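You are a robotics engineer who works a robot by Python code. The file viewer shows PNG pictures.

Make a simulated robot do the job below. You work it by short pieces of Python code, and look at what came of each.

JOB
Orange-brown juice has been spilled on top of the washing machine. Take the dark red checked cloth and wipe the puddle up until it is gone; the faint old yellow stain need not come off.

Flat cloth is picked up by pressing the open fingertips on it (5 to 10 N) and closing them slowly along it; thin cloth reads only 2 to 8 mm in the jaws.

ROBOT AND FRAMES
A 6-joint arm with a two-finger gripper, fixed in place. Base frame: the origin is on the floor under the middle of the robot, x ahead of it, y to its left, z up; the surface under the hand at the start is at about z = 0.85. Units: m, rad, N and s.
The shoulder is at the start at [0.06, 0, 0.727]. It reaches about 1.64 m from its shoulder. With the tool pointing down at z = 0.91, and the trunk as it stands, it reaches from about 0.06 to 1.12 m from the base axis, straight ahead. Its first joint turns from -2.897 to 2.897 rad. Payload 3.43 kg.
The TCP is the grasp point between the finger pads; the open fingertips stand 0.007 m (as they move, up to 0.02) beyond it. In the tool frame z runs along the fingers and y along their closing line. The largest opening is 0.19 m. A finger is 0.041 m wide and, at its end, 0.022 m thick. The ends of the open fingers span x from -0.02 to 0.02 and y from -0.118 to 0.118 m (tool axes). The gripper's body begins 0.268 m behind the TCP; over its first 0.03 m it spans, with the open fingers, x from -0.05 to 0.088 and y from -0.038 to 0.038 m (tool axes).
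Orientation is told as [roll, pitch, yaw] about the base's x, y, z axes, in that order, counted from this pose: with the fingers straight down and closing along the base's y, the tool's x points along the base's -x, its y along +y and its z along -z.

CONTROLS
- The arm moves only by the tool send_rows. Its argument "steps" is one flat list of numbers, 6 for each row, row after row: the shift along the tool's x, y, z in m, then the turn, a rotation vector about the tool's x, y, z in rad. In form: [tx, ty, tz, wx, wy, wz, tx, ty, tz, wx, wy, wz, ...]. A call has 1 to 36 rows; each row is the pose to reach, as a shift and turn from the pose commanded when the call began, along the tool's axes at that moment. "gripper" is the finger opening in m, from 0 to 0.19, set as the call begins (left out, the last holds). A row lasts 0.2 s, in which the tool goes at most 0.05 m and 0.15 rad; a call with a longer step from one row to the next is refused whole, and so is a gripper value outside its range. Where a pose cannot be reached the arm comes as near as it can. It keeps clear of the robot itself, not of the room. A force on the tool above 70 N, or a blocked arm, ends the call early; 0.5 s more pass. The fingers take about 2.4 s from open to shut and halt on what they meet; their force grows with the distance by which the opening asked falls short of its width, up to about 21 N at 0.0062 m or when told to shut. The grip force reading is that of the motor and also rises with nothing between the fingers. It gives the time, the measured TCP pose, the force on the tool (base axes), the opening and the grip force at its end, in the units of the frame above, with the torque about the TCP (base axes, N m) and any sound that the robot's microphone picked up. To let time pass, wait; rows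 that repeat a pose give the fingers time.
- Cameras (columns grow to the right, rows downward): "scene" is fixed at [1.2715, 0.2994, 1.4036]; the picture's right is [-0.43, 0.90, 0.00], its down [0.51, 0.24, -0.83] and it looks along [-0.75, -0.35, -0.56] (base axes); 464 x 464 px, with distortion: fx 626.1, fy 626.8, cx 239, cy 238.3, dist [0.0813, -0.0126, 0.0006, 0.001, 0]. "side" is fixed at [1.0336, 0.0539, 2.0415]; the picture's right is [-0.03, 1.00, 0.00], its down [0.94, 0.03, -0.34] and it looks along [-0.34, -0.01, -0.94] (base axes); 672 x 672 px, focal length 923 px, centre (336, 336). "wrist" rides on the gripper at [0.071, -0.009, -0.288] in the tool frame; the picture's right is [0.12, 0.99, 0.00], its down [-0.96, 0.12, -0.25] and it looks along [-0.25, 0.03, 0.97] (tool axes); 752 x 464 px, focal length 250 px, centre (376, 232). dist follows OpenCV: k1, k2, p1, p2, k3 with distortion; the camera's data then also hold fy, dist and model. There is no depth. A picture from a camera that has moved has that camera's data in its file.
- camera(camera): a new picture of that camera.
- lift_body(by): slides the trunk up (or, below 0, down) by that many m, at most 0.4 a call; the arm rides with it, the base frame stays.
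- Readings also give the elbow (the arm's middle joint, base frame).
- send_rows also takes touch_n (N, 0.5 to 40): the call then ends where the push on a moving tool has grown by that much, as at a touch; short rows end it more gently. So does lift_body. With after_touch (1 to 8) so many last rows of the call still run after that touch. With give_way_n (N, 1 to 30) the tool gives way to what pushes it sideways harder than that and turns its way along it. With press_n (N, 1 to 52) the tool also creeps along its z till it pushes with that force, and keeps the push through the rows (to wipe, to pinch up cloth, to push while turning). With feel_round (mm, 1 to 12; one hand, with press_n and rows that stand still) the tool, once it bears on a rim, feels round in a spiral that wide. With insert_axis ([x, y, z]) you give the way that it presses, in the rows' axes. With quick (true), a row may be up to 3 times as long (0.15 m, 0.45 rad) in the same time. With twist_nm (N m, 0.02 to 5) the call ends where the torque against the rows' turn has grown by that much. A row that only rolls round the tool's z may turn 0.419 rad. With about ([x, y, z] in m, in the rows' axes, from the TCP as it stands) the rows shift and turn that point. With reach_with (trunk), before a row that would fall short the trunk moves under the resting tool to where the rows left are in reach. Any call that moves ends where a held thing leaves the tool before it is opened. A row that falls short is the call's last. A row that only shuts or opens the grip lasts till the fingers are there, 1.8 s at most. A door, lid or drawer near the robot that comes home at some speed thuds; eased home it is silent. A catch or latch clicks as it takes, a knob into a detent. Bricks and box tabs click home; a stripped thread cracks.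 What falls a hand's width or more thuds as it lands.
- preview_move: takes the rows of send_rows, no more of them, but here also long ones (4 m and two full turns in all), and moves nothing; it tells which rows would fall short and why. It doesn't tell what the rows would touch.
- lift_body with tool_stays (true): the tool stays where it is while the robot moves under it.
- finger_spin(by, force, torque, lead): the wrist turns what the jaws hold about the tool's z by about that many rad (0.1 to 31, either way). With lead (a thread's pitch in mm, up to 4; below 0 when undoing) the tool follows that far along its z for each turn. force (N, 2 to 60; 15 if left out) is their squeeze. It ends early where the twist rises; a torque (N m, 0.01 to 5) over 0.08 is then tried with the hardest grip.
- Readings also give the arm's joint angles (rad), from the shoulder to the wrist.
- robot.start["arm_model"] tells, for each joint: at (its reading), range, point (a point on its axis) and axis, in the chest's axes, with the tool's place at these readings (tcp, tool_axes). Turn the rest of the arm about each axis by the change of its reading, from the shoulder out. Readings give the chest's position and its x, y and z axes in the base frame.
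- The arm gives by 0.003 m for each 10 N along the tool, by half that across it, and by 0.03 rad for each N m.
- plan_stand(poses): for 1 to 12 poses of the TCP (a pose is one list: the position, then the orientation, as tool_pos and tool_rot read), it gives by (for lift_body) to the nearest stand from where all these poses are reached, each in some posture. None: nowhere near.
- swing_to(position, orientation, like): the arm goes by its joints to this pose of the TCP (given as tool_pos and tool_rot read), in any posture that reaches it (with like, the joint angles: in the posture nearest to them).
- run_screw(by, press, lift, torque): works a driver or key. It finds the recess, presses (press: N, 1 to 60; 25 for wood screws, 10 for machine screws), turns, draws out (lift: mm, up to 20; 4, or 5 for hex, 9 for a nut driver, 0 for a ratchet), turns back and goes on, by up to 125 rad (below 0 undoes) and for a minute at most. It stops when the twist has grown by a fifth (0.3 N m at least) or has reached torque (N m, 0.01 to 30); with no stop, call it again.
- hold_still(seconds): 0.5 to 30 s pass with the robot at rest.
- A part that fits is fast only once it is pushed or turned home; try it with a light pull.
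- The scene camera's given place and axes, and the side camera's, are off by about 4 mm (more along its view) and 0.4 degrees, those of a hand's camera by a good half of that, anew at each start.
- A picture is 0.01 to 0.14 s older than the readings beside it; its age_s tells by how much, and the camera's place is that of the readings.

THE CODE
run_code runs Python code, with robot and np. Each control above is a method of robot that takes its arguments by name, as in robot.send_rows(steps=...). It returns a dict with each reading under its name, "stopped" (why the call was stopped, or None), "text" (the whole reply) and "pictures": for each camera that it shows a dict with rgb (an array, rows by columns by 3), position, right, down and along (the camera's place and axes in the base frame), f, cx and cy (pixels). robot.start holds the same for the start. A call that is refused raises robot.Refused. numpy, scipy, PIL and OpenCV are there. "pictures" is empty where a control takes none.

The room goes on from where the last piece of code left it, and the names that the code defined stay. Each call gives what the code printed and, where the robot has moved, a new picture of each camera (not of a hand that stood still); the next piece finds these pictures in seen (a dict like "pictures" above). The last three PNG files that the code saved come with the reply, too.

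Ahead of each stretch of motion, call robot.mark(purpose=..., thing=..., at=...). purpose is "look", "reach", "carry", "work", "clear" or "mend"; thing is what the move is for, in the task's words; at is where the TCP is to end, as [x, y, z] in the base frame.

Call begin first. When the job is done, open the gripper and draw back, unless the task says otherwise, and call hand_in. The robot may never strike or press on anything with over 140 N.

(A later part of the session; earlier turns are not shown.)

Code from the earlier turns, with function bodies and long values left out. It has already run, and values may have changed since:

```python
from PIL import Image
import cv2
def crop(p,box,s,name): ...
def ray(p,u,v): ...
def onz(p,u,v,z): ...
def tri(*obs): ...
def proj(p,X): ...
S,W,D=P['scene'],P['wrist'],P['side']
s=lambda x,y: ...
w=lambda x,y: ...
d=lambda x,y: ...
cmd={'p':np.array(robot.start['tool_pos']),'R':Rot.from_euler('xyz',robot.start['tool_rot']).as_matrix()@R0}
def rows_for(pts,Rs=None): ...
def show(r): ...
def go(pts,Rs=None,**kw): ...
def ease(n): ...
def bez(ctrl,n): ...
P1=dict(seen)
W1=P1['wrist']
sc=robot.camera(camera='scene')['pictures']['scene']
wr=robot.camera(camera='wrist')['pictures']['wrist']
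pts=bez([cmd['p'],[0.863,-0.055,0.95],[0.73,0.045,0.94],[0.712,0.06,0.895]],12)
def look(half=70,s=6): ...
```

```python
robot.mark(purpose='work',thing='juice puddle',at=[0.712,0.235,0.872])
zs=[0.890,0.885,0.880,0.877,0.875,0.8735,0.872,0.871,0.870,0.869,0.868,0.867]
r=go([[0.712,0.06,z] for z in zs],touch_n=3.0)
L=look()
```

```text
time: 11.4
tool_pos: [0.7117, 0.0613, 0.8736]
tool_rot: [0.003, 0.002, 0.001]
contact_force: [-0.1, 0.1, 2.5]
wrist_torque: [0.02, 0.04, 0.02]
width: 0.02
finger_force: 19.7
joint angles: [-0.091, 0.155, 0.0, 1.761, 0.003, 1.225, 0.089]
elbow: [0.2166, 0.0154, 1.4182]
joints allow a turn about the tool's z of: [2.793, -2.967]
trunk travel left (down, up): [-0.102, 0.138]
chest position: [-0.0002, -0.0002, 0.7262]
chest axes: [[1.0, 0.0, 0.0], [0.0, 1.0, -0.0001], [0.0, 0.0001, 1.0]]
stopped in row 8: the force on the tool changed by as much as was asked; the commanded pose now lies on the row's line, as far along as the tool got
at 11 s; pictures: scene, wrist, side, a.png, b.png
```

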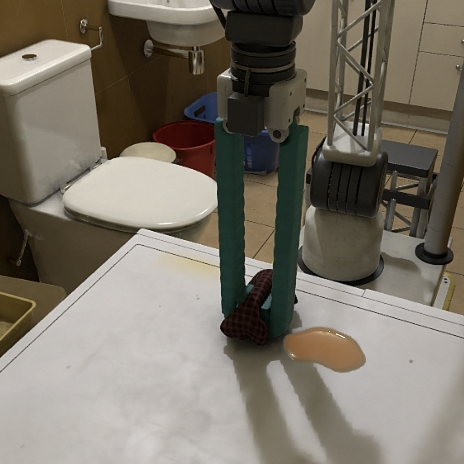

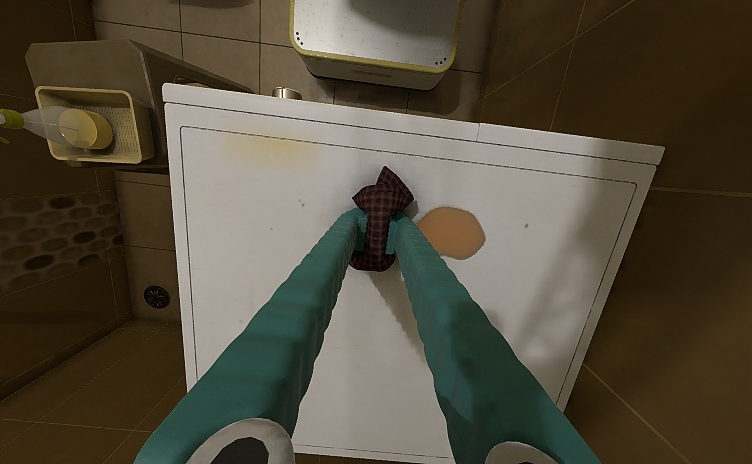

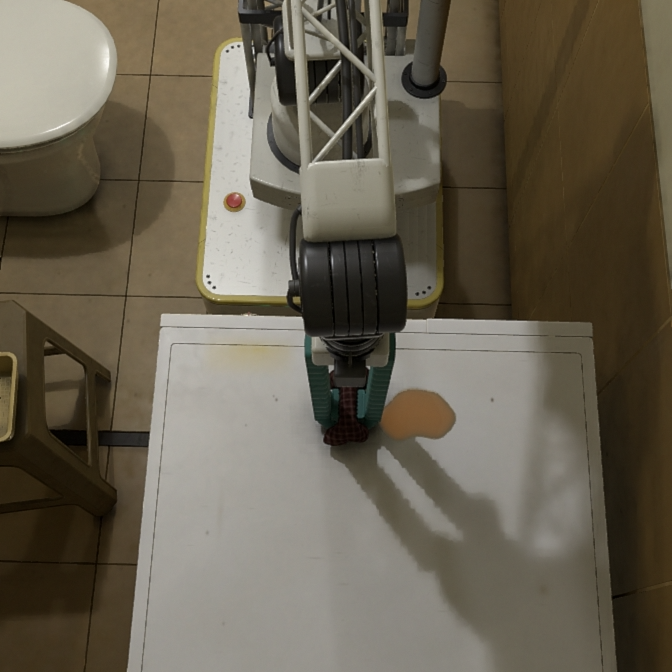

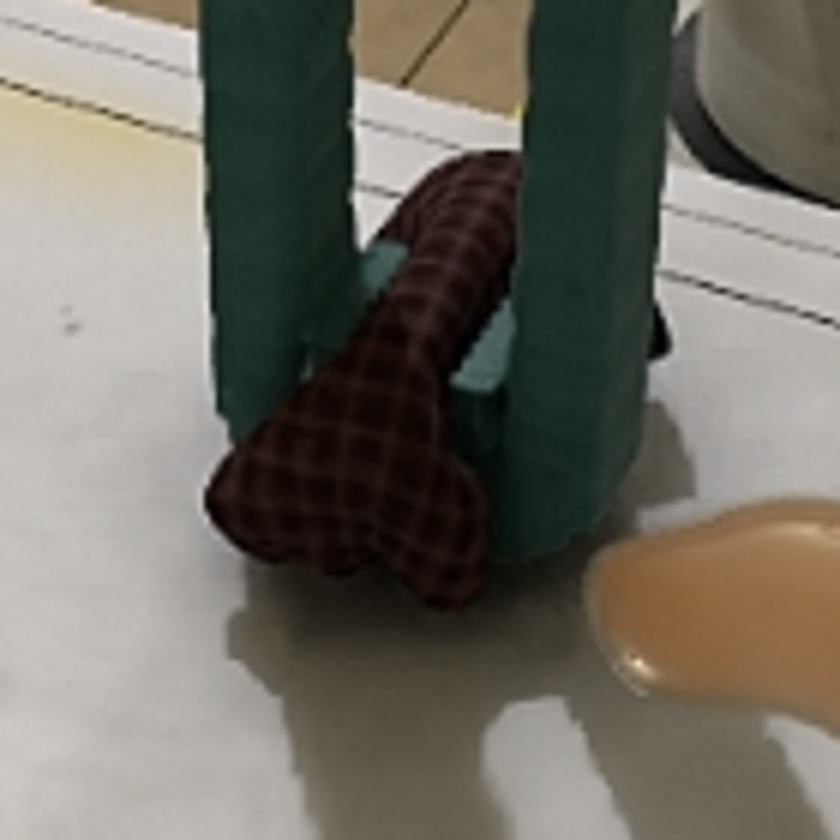

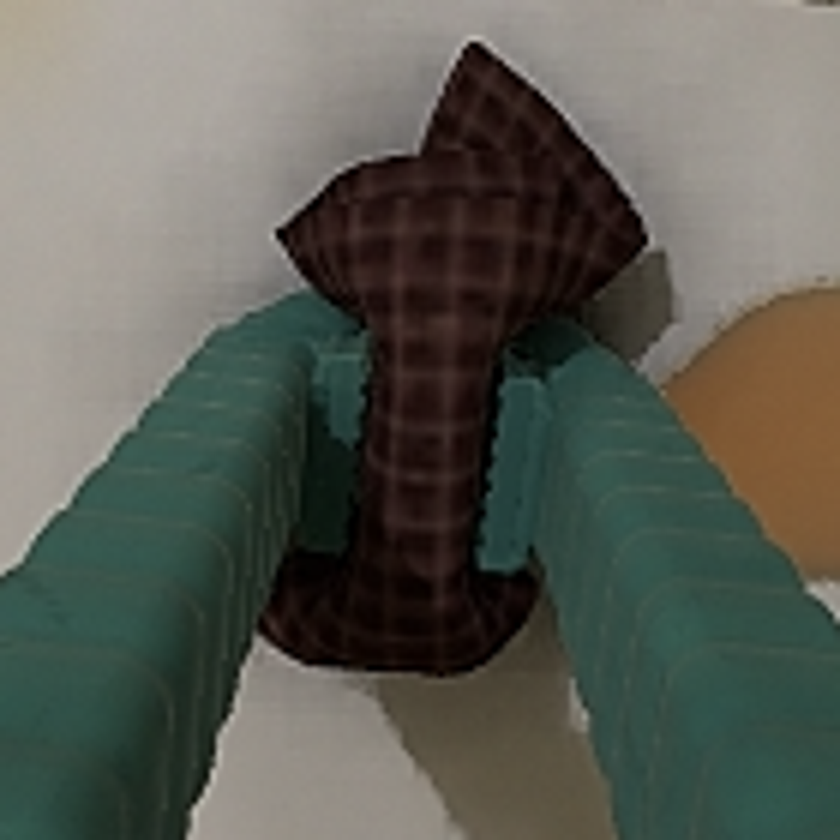

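```python
z=cmd['p'][2]; cmd['p']=np.array([0.712,0.06,z])
ys=np.linspace(0.06,0.24,25)[1:]
r=go([[0.712,y,z] for y in ys],press_n=5.0)
L=look(90,5)
```

```text
time: 16.6
tool_pos: [0.7095, 0.2416, 0.8724]
tool_rot: [0.002, 0.002, 0.001]
contact_force: [-0.4, -2.1, 5.4]
wrist_torque: [0.03, 0.02, 0.0]
width: 0.02
finger_force: 19.3
joint angles: [-0.354, 0.209, 0.0, 1.691, 0.002, 1.243, 0.351]
elbow: [0.2409, 0.0683, 1.408]
joints allow a turn about the tool's z of: [2.618, -3.316]
trunk travel left (down, up): [-0.102, 0.138]
chest position: [-0.0002, -0.0002, 0.7262]
chest axes: [[1.0, -0.0001, 0.0001], [0.0001, 1.0, -0.0001], [-0.0001, 0.0001, 1.0]]
at 17 s; pictures: scene, wrist, side, a.png, b.png
```

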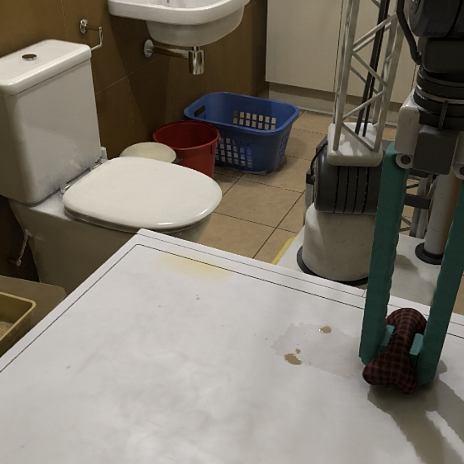

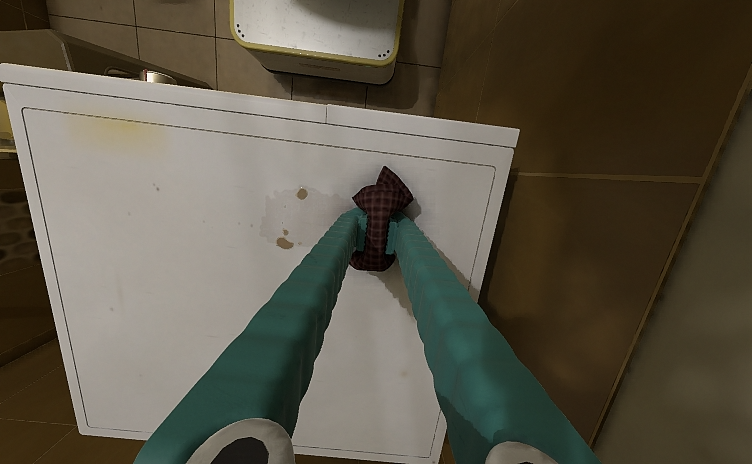

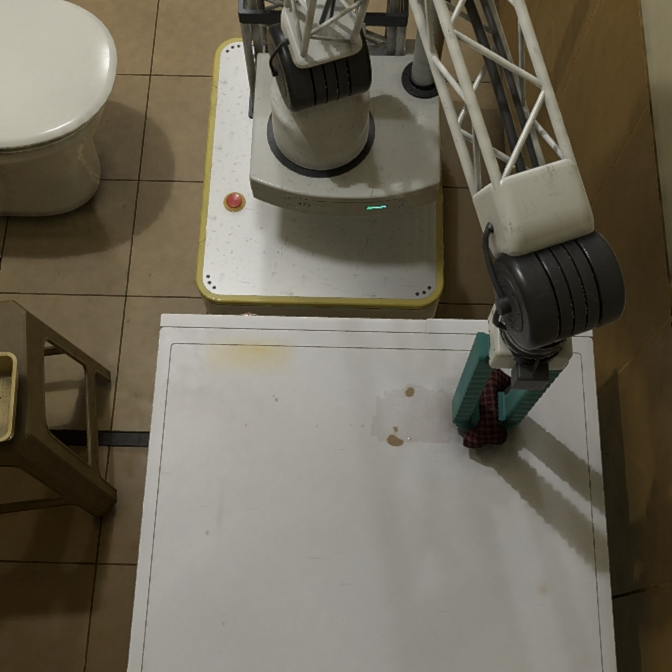

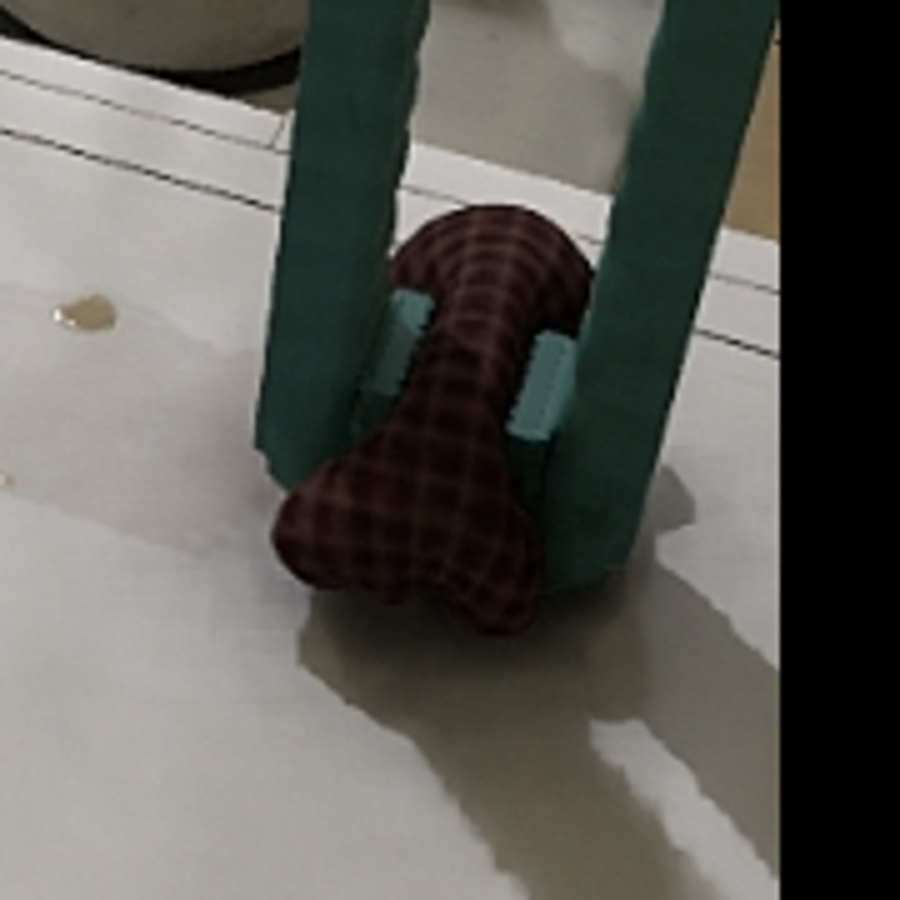

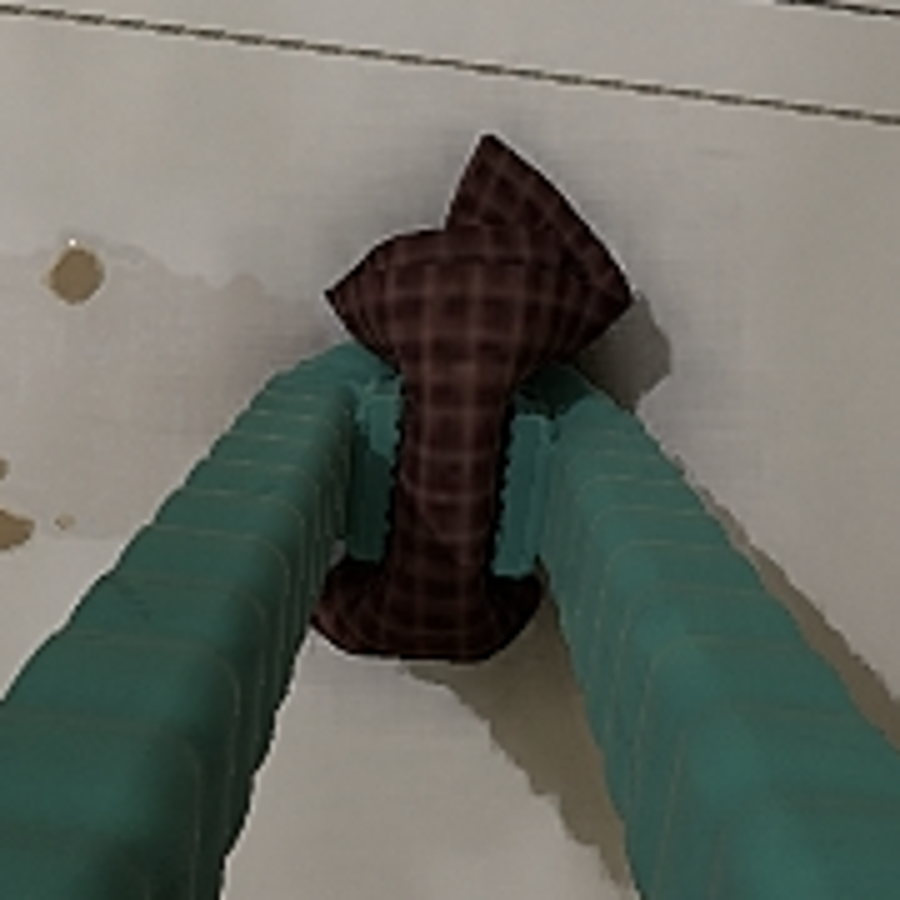

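```python
def topview(p,x0=0.62,x1=0.82,y0=0.02,y1=0.32,res=0.0004):
    xs=np.arange(x0,x1,res);ys=np.arange(y0,y1,res)
    X,Y=np.meshgrid(xs,ys,indexing='ij')
    Q=np.stack([X,Y,np.full_like(X,0.85)],-1)-p['position']
    a=Q@p['right']/(Q@p['along']);b=Q@p['down']/(Q@p['along'])
    if 'dist' in p:
        k=p['dist'];r2=a*a+b*b;g=1+k[0]*r2+k[1]*r2*r2
        a,b=a*g+2*k[2]*a*b+k[3]*(r2+2*a*a),b*g+k[2]*(r2+2*b*b)+2*k[3]*a*b
    im=cv2.remap(p['rgb'],(p['cx']+p['f']*a).astype('f4'),(p['cy']+p.get('fy',p['f'])*b).astype('f4'),cv2.INTER_CUBIC)
    im=np.clip((im.astype(float)-np.median(im))*2.5+150,0,255).astype('u1')
    for x in np.arange(np.ceil(x0*50)/50,x1,0.02): cv2.putText(im,'-%.2f'%x,(0,int((x-x0)/res)+4),0,0.4,(0,0,255))
    for y in np.arange(np.ceil(y0*50)/50,y1,0.02): cv2.putText(im,'|%.2f'%y,(int((y-y0)/res),12),0,0.4,(0,0,255))
    return im
for k,n in(('side','a.png'),('wrist','b.png'),('scene','c.png')): Image.fromarray(topview(seen[k])).save(n)
```

```text
at 17 s; pictures: a.png, b.png, c.png
```

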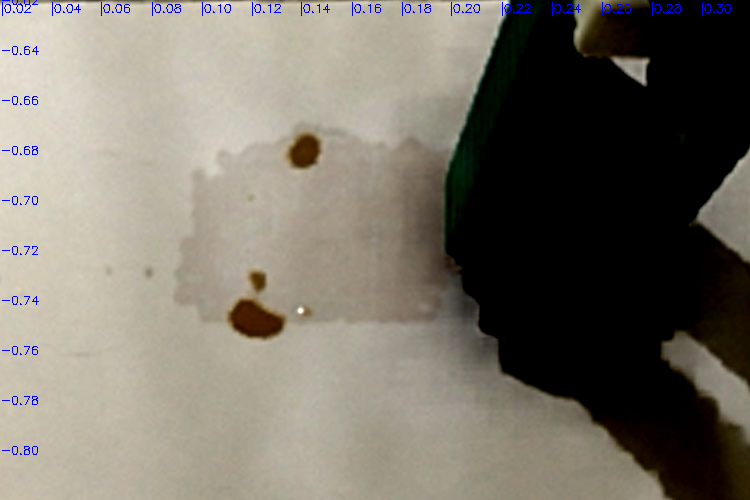

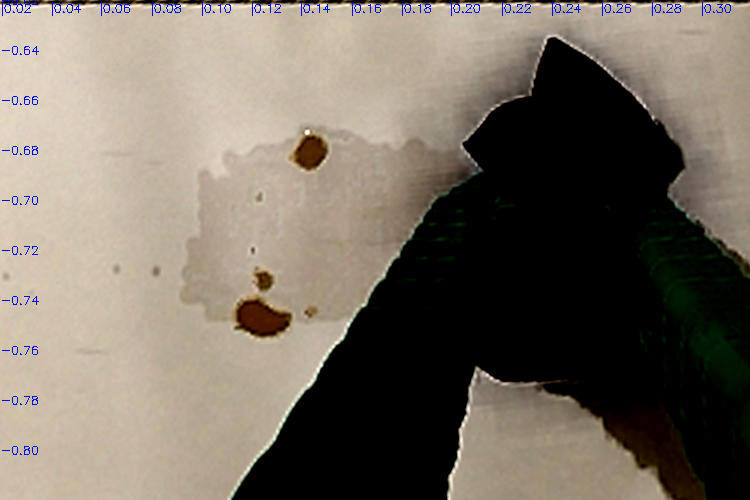

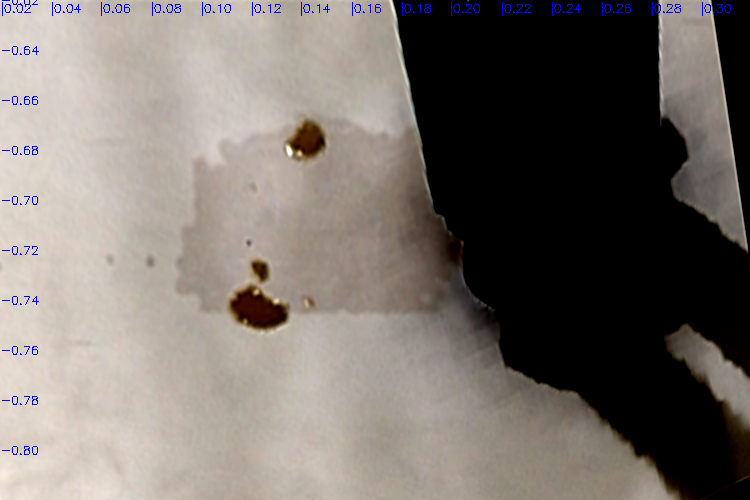

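```python
from scipy.interpolate import PchipInterpolator
def path(wp,n,z):
    wp=np.array(wp,float);s=np.r_[0,np.cumsum(np.linalg.norm(np.diff(wp,axis=0),axis=1))]
    q=PchipInterpolator(s,wp)(np.linspace(0,s[-1],n+1)[1:])
    return [[a,b,z] for a,b in q]
z=cmd['p'][2]; cmd['p']=np.array([0.712,0.24,z])
robot.mark(purpose='work',thing='juice puddle',at=[0.712,0.062,0.872])
r=go(path([[0.712,0.24],[0.732,0.225],[0.738,0.195],[0.738,0.10],[0.732,0.074],[0.712,0.062]],28,z),press_n=5.0)
def tops():
    for k,n in(('side','a.png'),('wrist','b.png'),('scene','c.png')): Image.fromarray(topview(robot.camera(camera=k)['pictures'][k])).save(n)
tops()
```

```text
time: 22.8
tool_pos: [0.7123, 0.0628, 0.8725]
tool_rot: [0.004, -0.004, 0.002]
contact_force: [1.1, 0.7, 5.3]
wrist_torque: [0.09, 0.0, -0.01]
width: 0.02
finger_force: 19.2
joint angles: [-0.096, 0.155, 0.0, 1.765, 0.003, 1.22, 0.093]
elbow: [0.2157, 0.0157, 1.4188]
joints allow a turn about the tool's z of: [2.793, -2.967]
trunk travel left (down, up): [-0.102, 0.138]
chest position: [-0.0002, -0.0001, 0.7262]
chest axes: [[1.0, -0.0001, 0.0], [0.0001, 1.0, -0.0001], [0.0, 0.0001, 1.0]]
at 23 s; pictures: scene, wrist, side, a.png, b.png, c.png
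```

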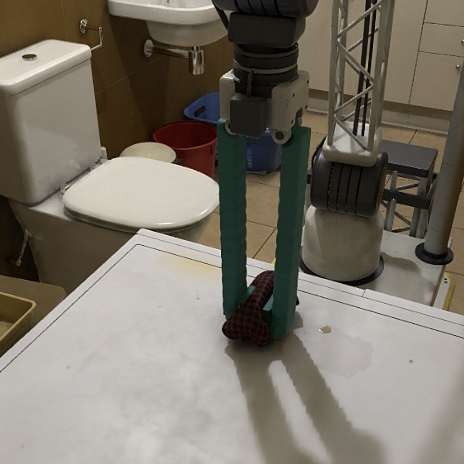

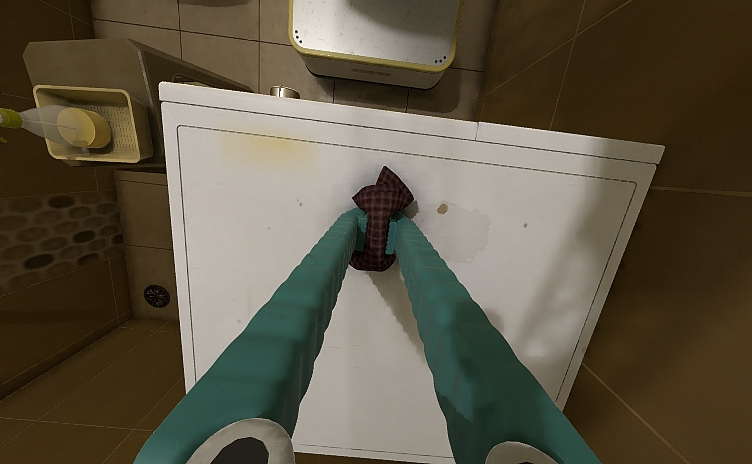

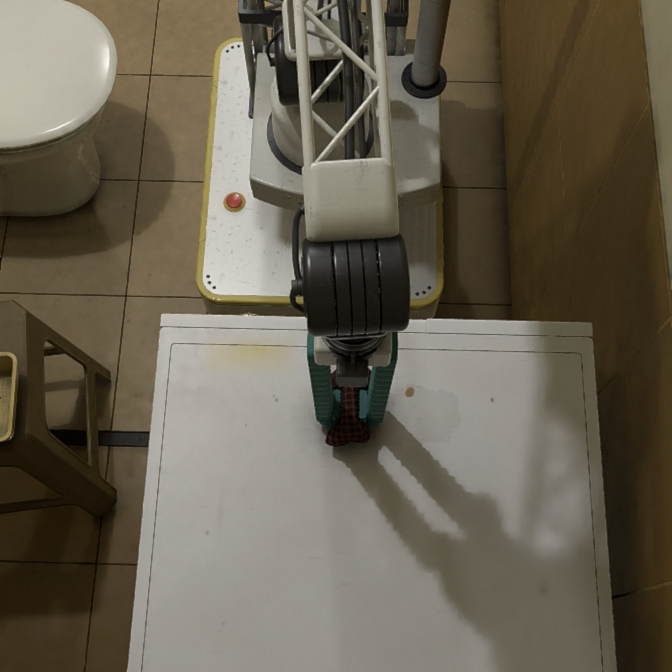

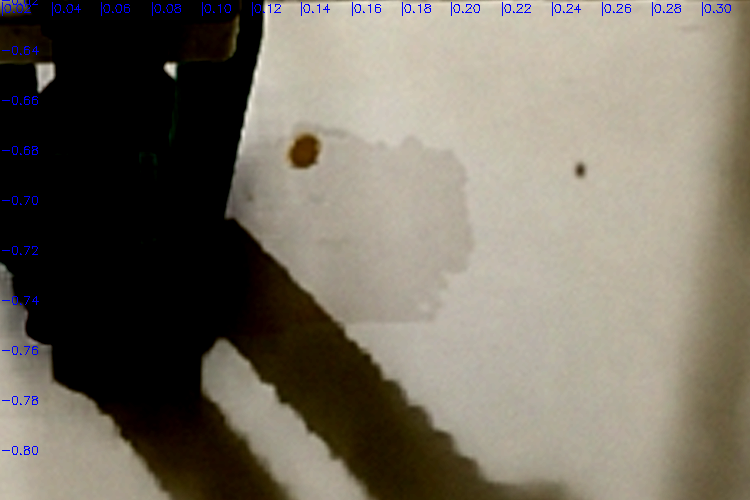

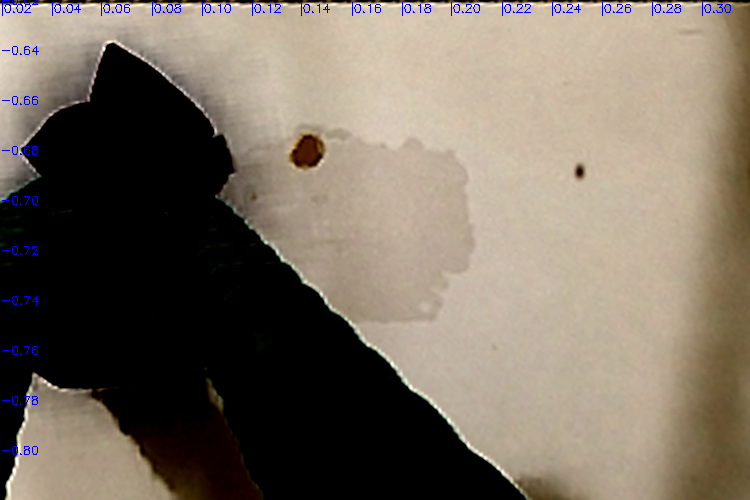

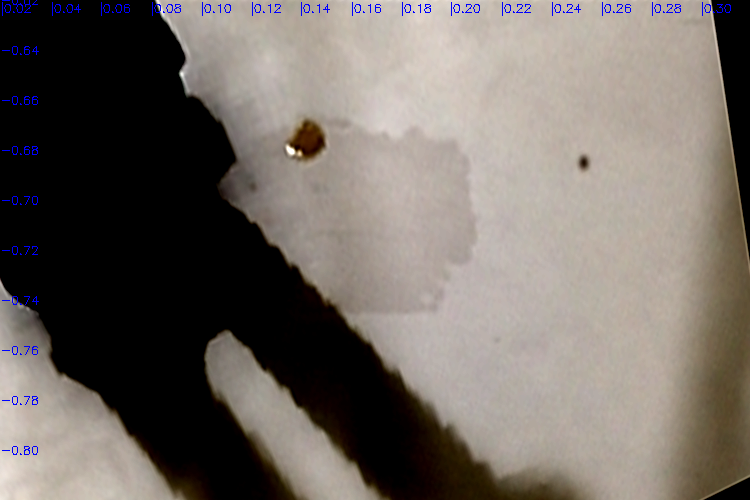

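```python
z=cmd['p'][2]; cmd['p']=np.array([0.712,0.062,z])
robot.mark(purpose='work',thing='juice puddle',at=[0.70,0.228,0.872])
r=go(path([[0.712,0.062],[0.692,0.072],[0.685,0.098],[0.685,0.19],[0.689,0.213],[0.702,0.228]],26,z),press_n=5.0)
tops()
```

```text
time: 28.4
tool_pos: [0.702, 0.2281, 0.8729]
tool_rot: [-0.001, 0.002, 0.004]
contact_force: [-1.4, -1.5, 6.7]
wrist_torque: [0.04, 0.04, 0.04]
width: 0.02
finger_force: 20.0
joint angles: [-0.342, 0.192, 0.0, 1.716, 0.002, 1.237, 0.34]
elbow: [0.2313, 0.0618, 1.4104]
joints allow a turn about the tool's z of: [2.618, -3.316]
trunk travel left (down, up): [-0.102, 0.138]
chest position: [-0.0003, -0.0002, 0.7262]
chest axes: [[1.0, 0.0, 0.0001], [0.0, 1.0, -0.0001], [-0.0001, 0.0001, 1.0]]
at 28 s; pictures: scene, wrist, side, a.png, b.png, c.png
```

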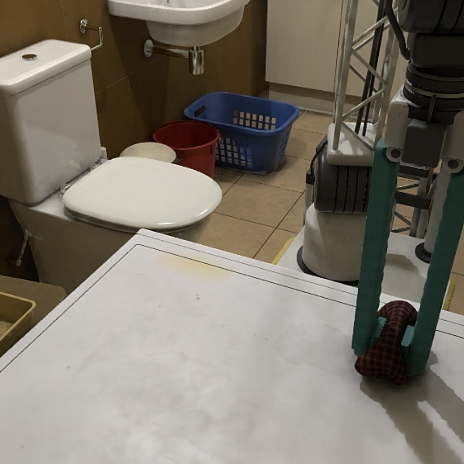

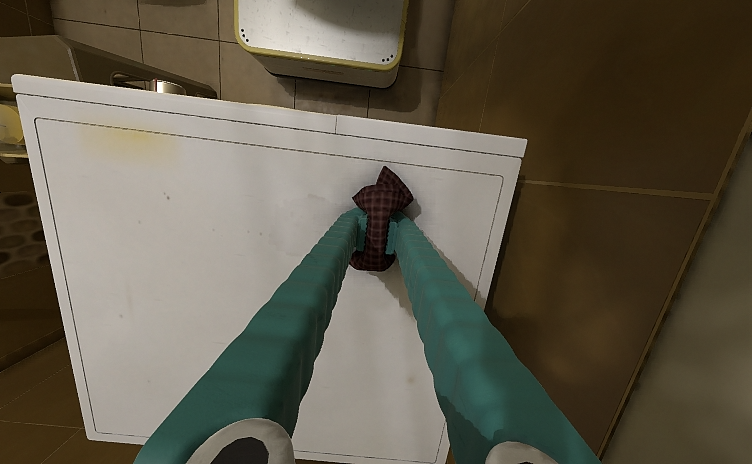

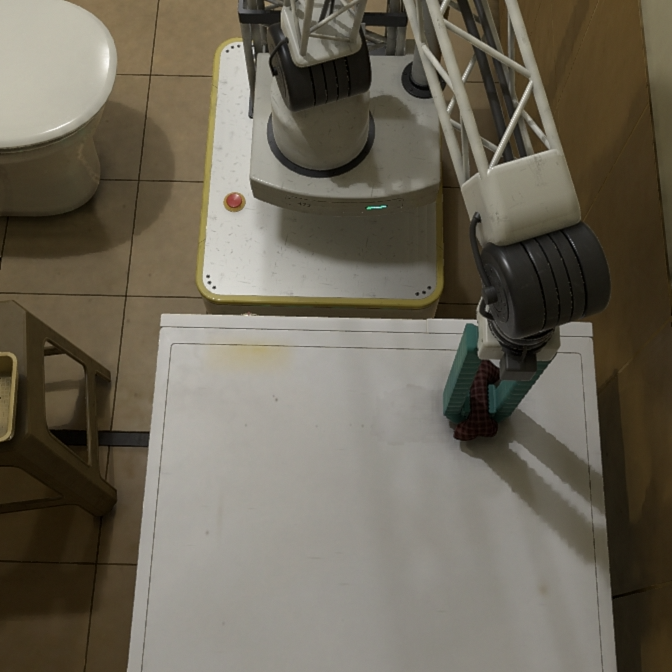

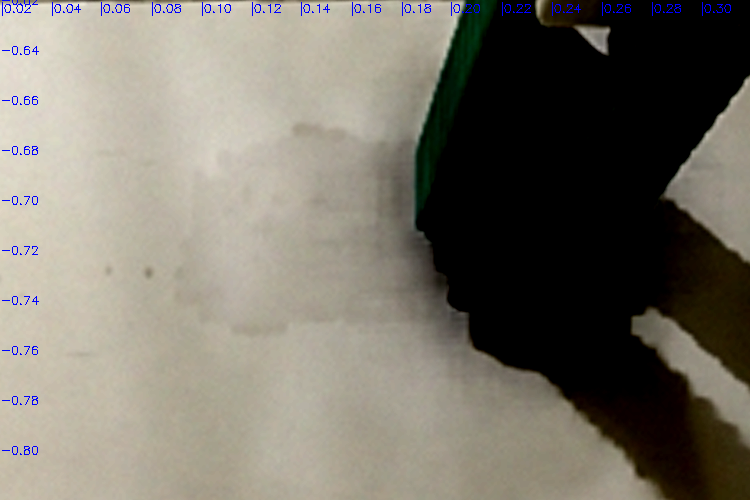

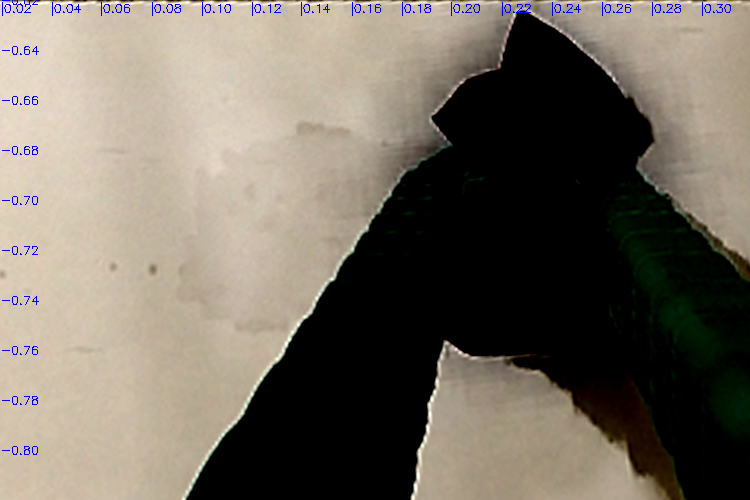

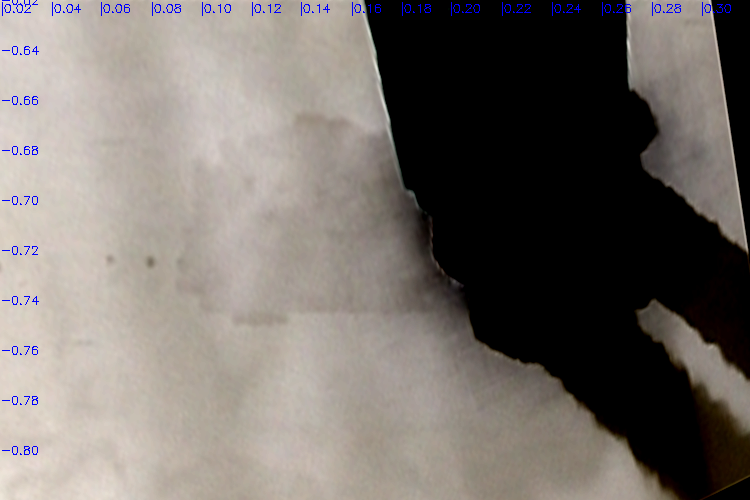

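```python
for k,n in(('side','a.png'),('wrist','b.png'),('scene','c.png')): Image.fromarray(topview(P1[k])).save(n)
```

```text
at 28 s; pictures: a.png, b.png, c.png
```

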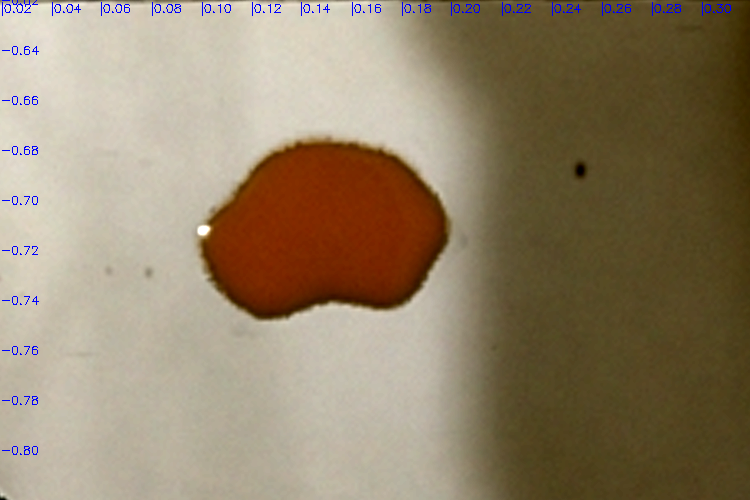

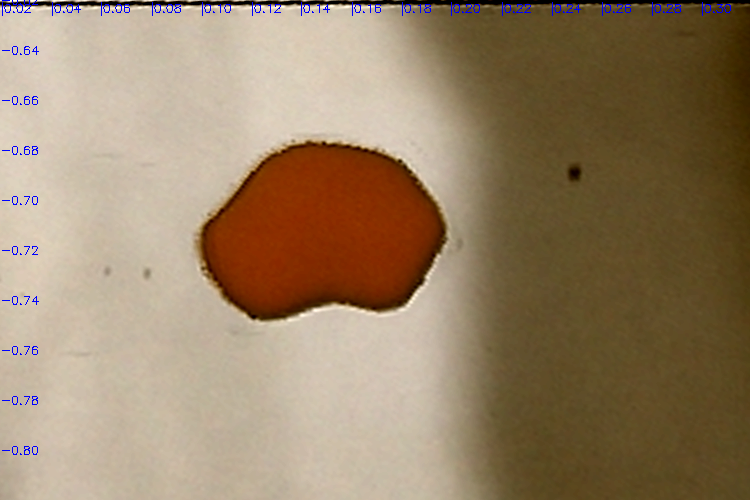

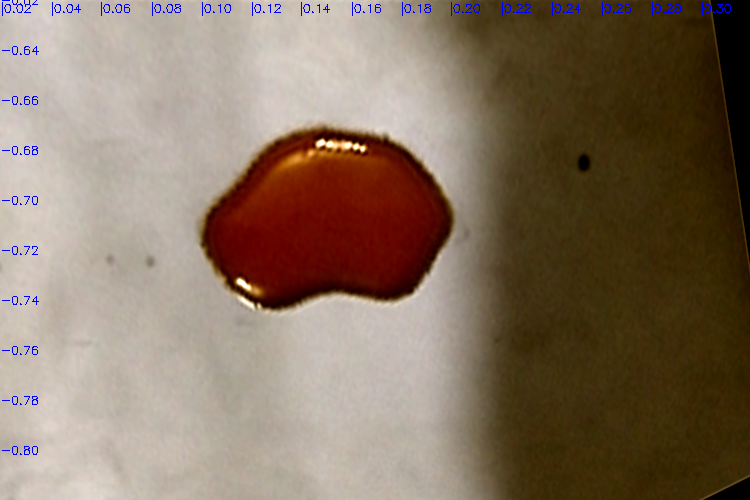

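```python
z=cmd['p'][2]; cmd['p']=np.array([0.702,0.228,z])
robot.mark(purpose='work',thing='juice puddle',at=[0.72,0.07,0.872])
r=go(path([[0.702,0.228],[0.710,0.20],[0.712,0.14],[0.72,0.07]],18,z),press_n=5.0)
tops()
```

```text
time: 32.5
tool_pos: [0.7191, 0.072, 0.8732]
tool_rot: [0.005, -0.001, 0.0]
contact_force: [-0.6, 1.4, 4.1]
wrist_torque: [0.11, 0.02, 0.02]
width: 0.02
finger_force: 20.0
joint angles: [-0.106, 0.166, 0.0, 1.751, 0.003, 1.225, 0.103]
elbow: [0.2229, 0.0139, 1.4178]
joints allow a turn about the tool's z of: [2.793, -2.967]
trunk travel left (down, up): [-0.102, 0.138]
chest position: [-0.0002, -0.0001, 0.7261]
chest axes: [[1.0, 0.0, 0.0], [0.0, 1.0, -0.0001], [0.0, 0.0001, 1.0]]
at 33 s; pictures: scene, wrist, side, a.png, b.png, c.png
```

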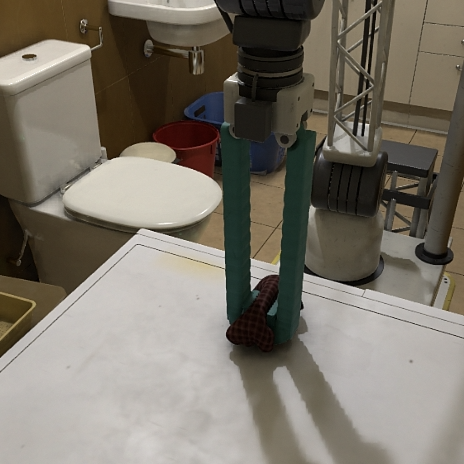

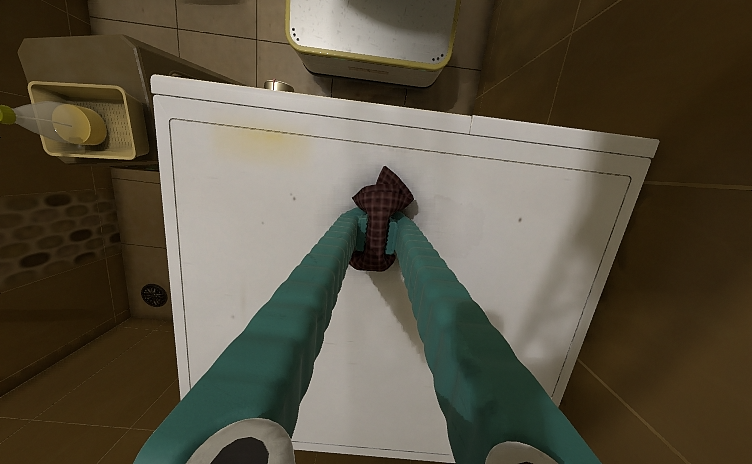

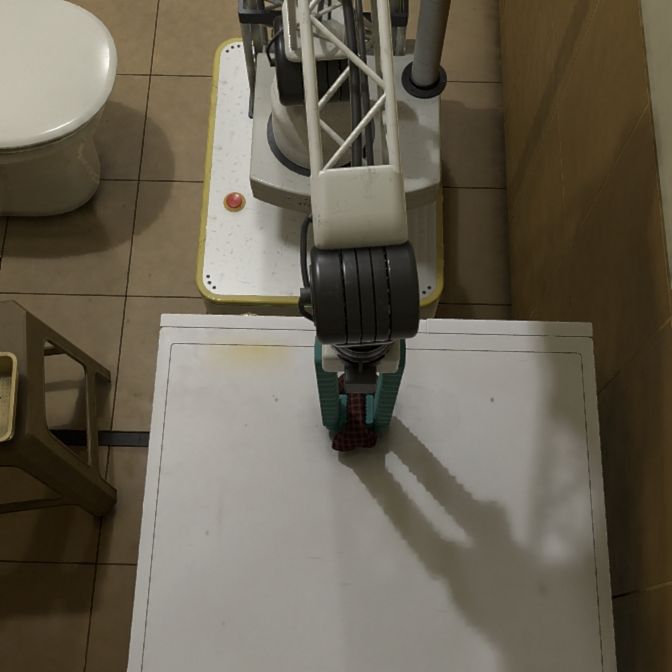

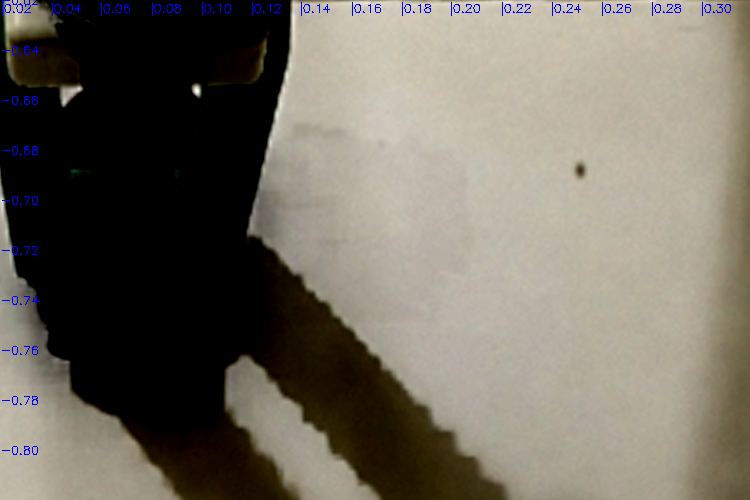

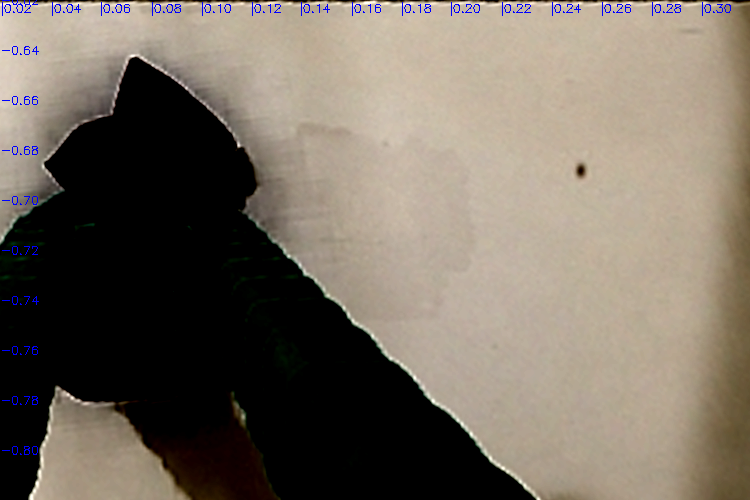

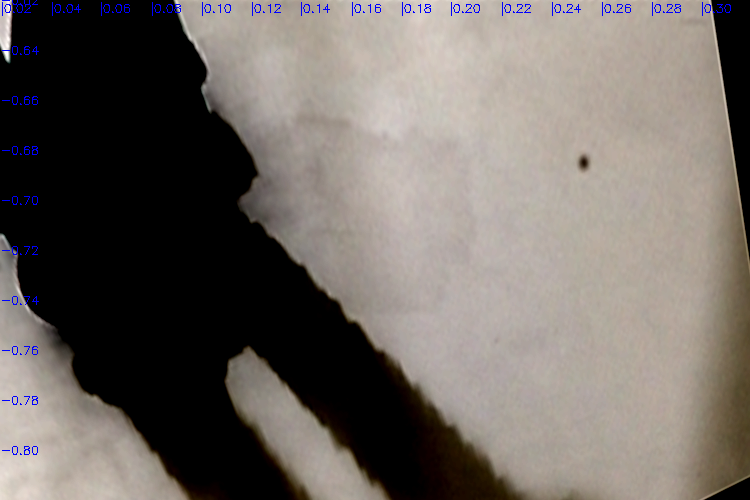

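```python
cmd['p']=np.array([0.72,0.07,cmd['p'][2]-0.001])
robot.mark(purpose='carry',thing='dark red checked cloth',at=[0.863,-0.055,0.876])
r=go(bez([cmd['p'],[0.72,0.07,0.93],[0.863,-0.055,0.93],[0.863,-0.055,0.876]],13))
tops()
```

```text
time: 35.6
tool_pos: [0.8623, -0.0551, 0.8753]
tool_rot: [-0.001, -0.003, 0.002]
contact_force: [0.3, 0.3, 0.8]
wrist_torque: [0.04, -0.01, -0.02]
width: 0.02
finger_force: 19.8
joint angles: [0.068, 0.361, 0.0, 1.459, 0.0, 1.319, -0.07]
elbow: [0.3553, -0.022, 1.369]
joints allow a turn about the tool's z of: [2.967, -2.793]
trunk travel left (down, up): [-0.102, 0.138]
chest position: [-0.0001, -0.0002, 0.7262]
chest axes: [[1.0, 0.0, -0.0001], [0.0, 1.0, 0.0], [0.0001, 0.0, 1.0]]
at 36 s; pictures: scene, wrist, side, a.png, b.png, c.png
```

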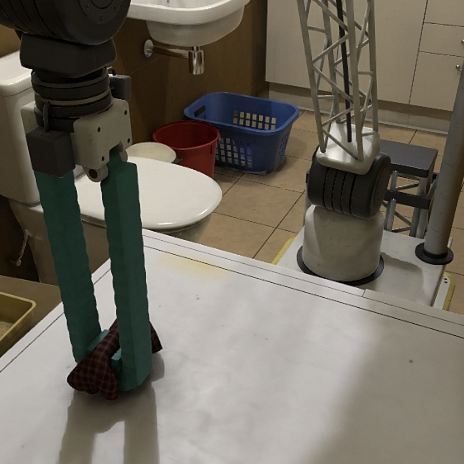

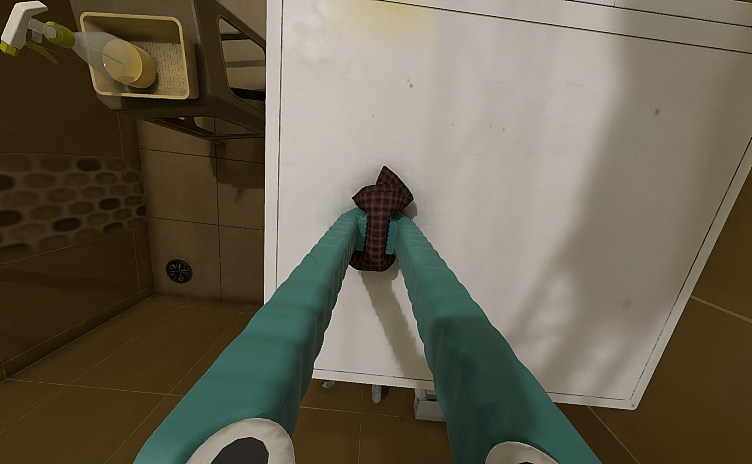

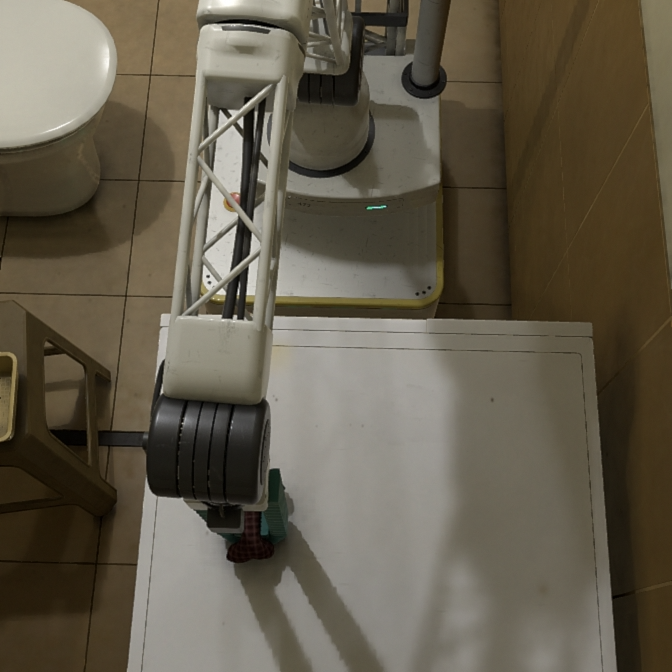

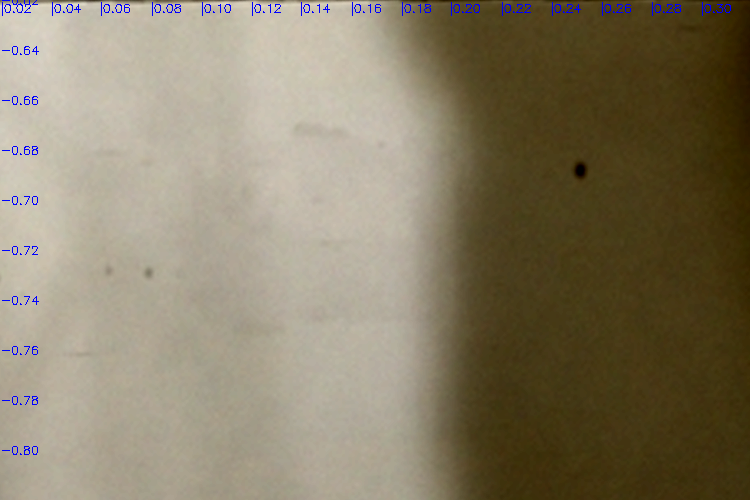

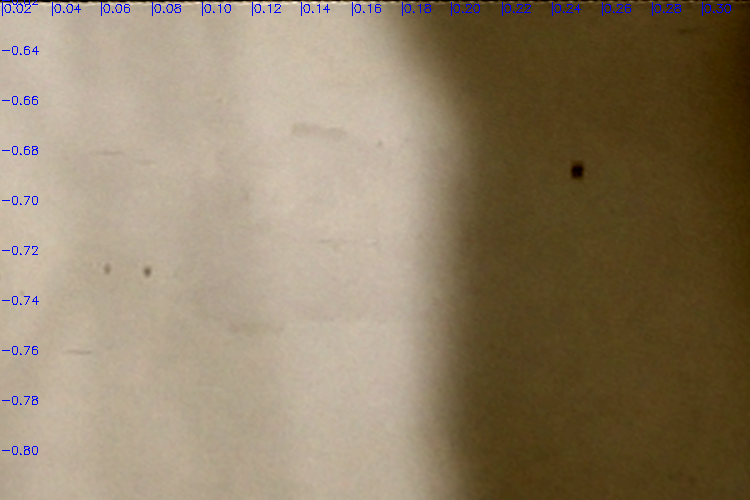

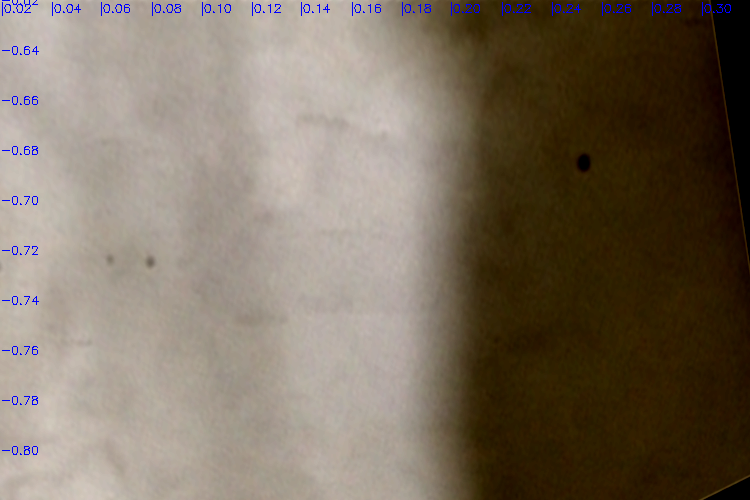

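```python
robot.mark(purpose='clear',thing='dark red checked cloth',at=[0.863,-0.055,1.0])
r=go([cmd['p']],gripper=0.125)
if r['width']>0.11:
    r=go(bez([cmd['p'],[0.863,-0.055,1.0]],7))
for k,n,b in(('scene','a.png',(20,270,220,440)),('wrist','b.png',(300,130,460,280))): crop(robot.camera(camera=k)['pictures'][k],b,5,n)
```

```text
time: 37.6
tool_pos: [0.8628, -0.0551, 0.8755]
tool_rot: [-0.001, -0.003, 0.004]
contact_force: [-0.4, 0.1, -1.0]
mean force: [-0.1, -0.04, -0.18]
wrist_torque: [-0.01, 0.03, 0.0]
width: 0.1243
finger_force: 0.0
joint angles: [0.068, 0.363, 0.0, 1.456, 0.0, 1.321, -0.072]
elbow: [0.356, -0.0214, 1.3699]
joints allow a turn about the tool's z of: [2.967, -2.793]
trunk travel left (down, up): [-0.102, 0.138]
chest position: [-0.0001, -0.0002, 0.7262]
chest axes: [[1.0, 0.0, -0.0001], [0.0, 1.0, 0.0], [0.0001, 0.0, 1.0]]
time: 39.3
tool_pos: [0.8607, -0.0547, 0.9997]
tool_rot: [-0.001, -0.005, 0.004]
contact_force: [-0.6, 0.2, 0.1]
wrist_torque: [-0.01, -0.03, -0.02]
width: 0.1243
finger_force: 0.0
joint angles: [0.068, 0.351, 0.0, 1.234, 0.0, 1.553, -0.07]
elbow: [0.3474, -0.0206, 1.3728]
joints allow a turn about the tool's z of: [2.967, -2.793]
trunk travel left (down, up): [-0.102, 0.138]
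chest position: [-0.0002, -0.0002, 0.7262]
chest axes: [[1.0, 0.0, 0.0], [0.0, 1.0, 0.0], [0.0, 0.0, 1.0]]
at 39 s; pictures: scene, wrist, side, a.png, b.png
```

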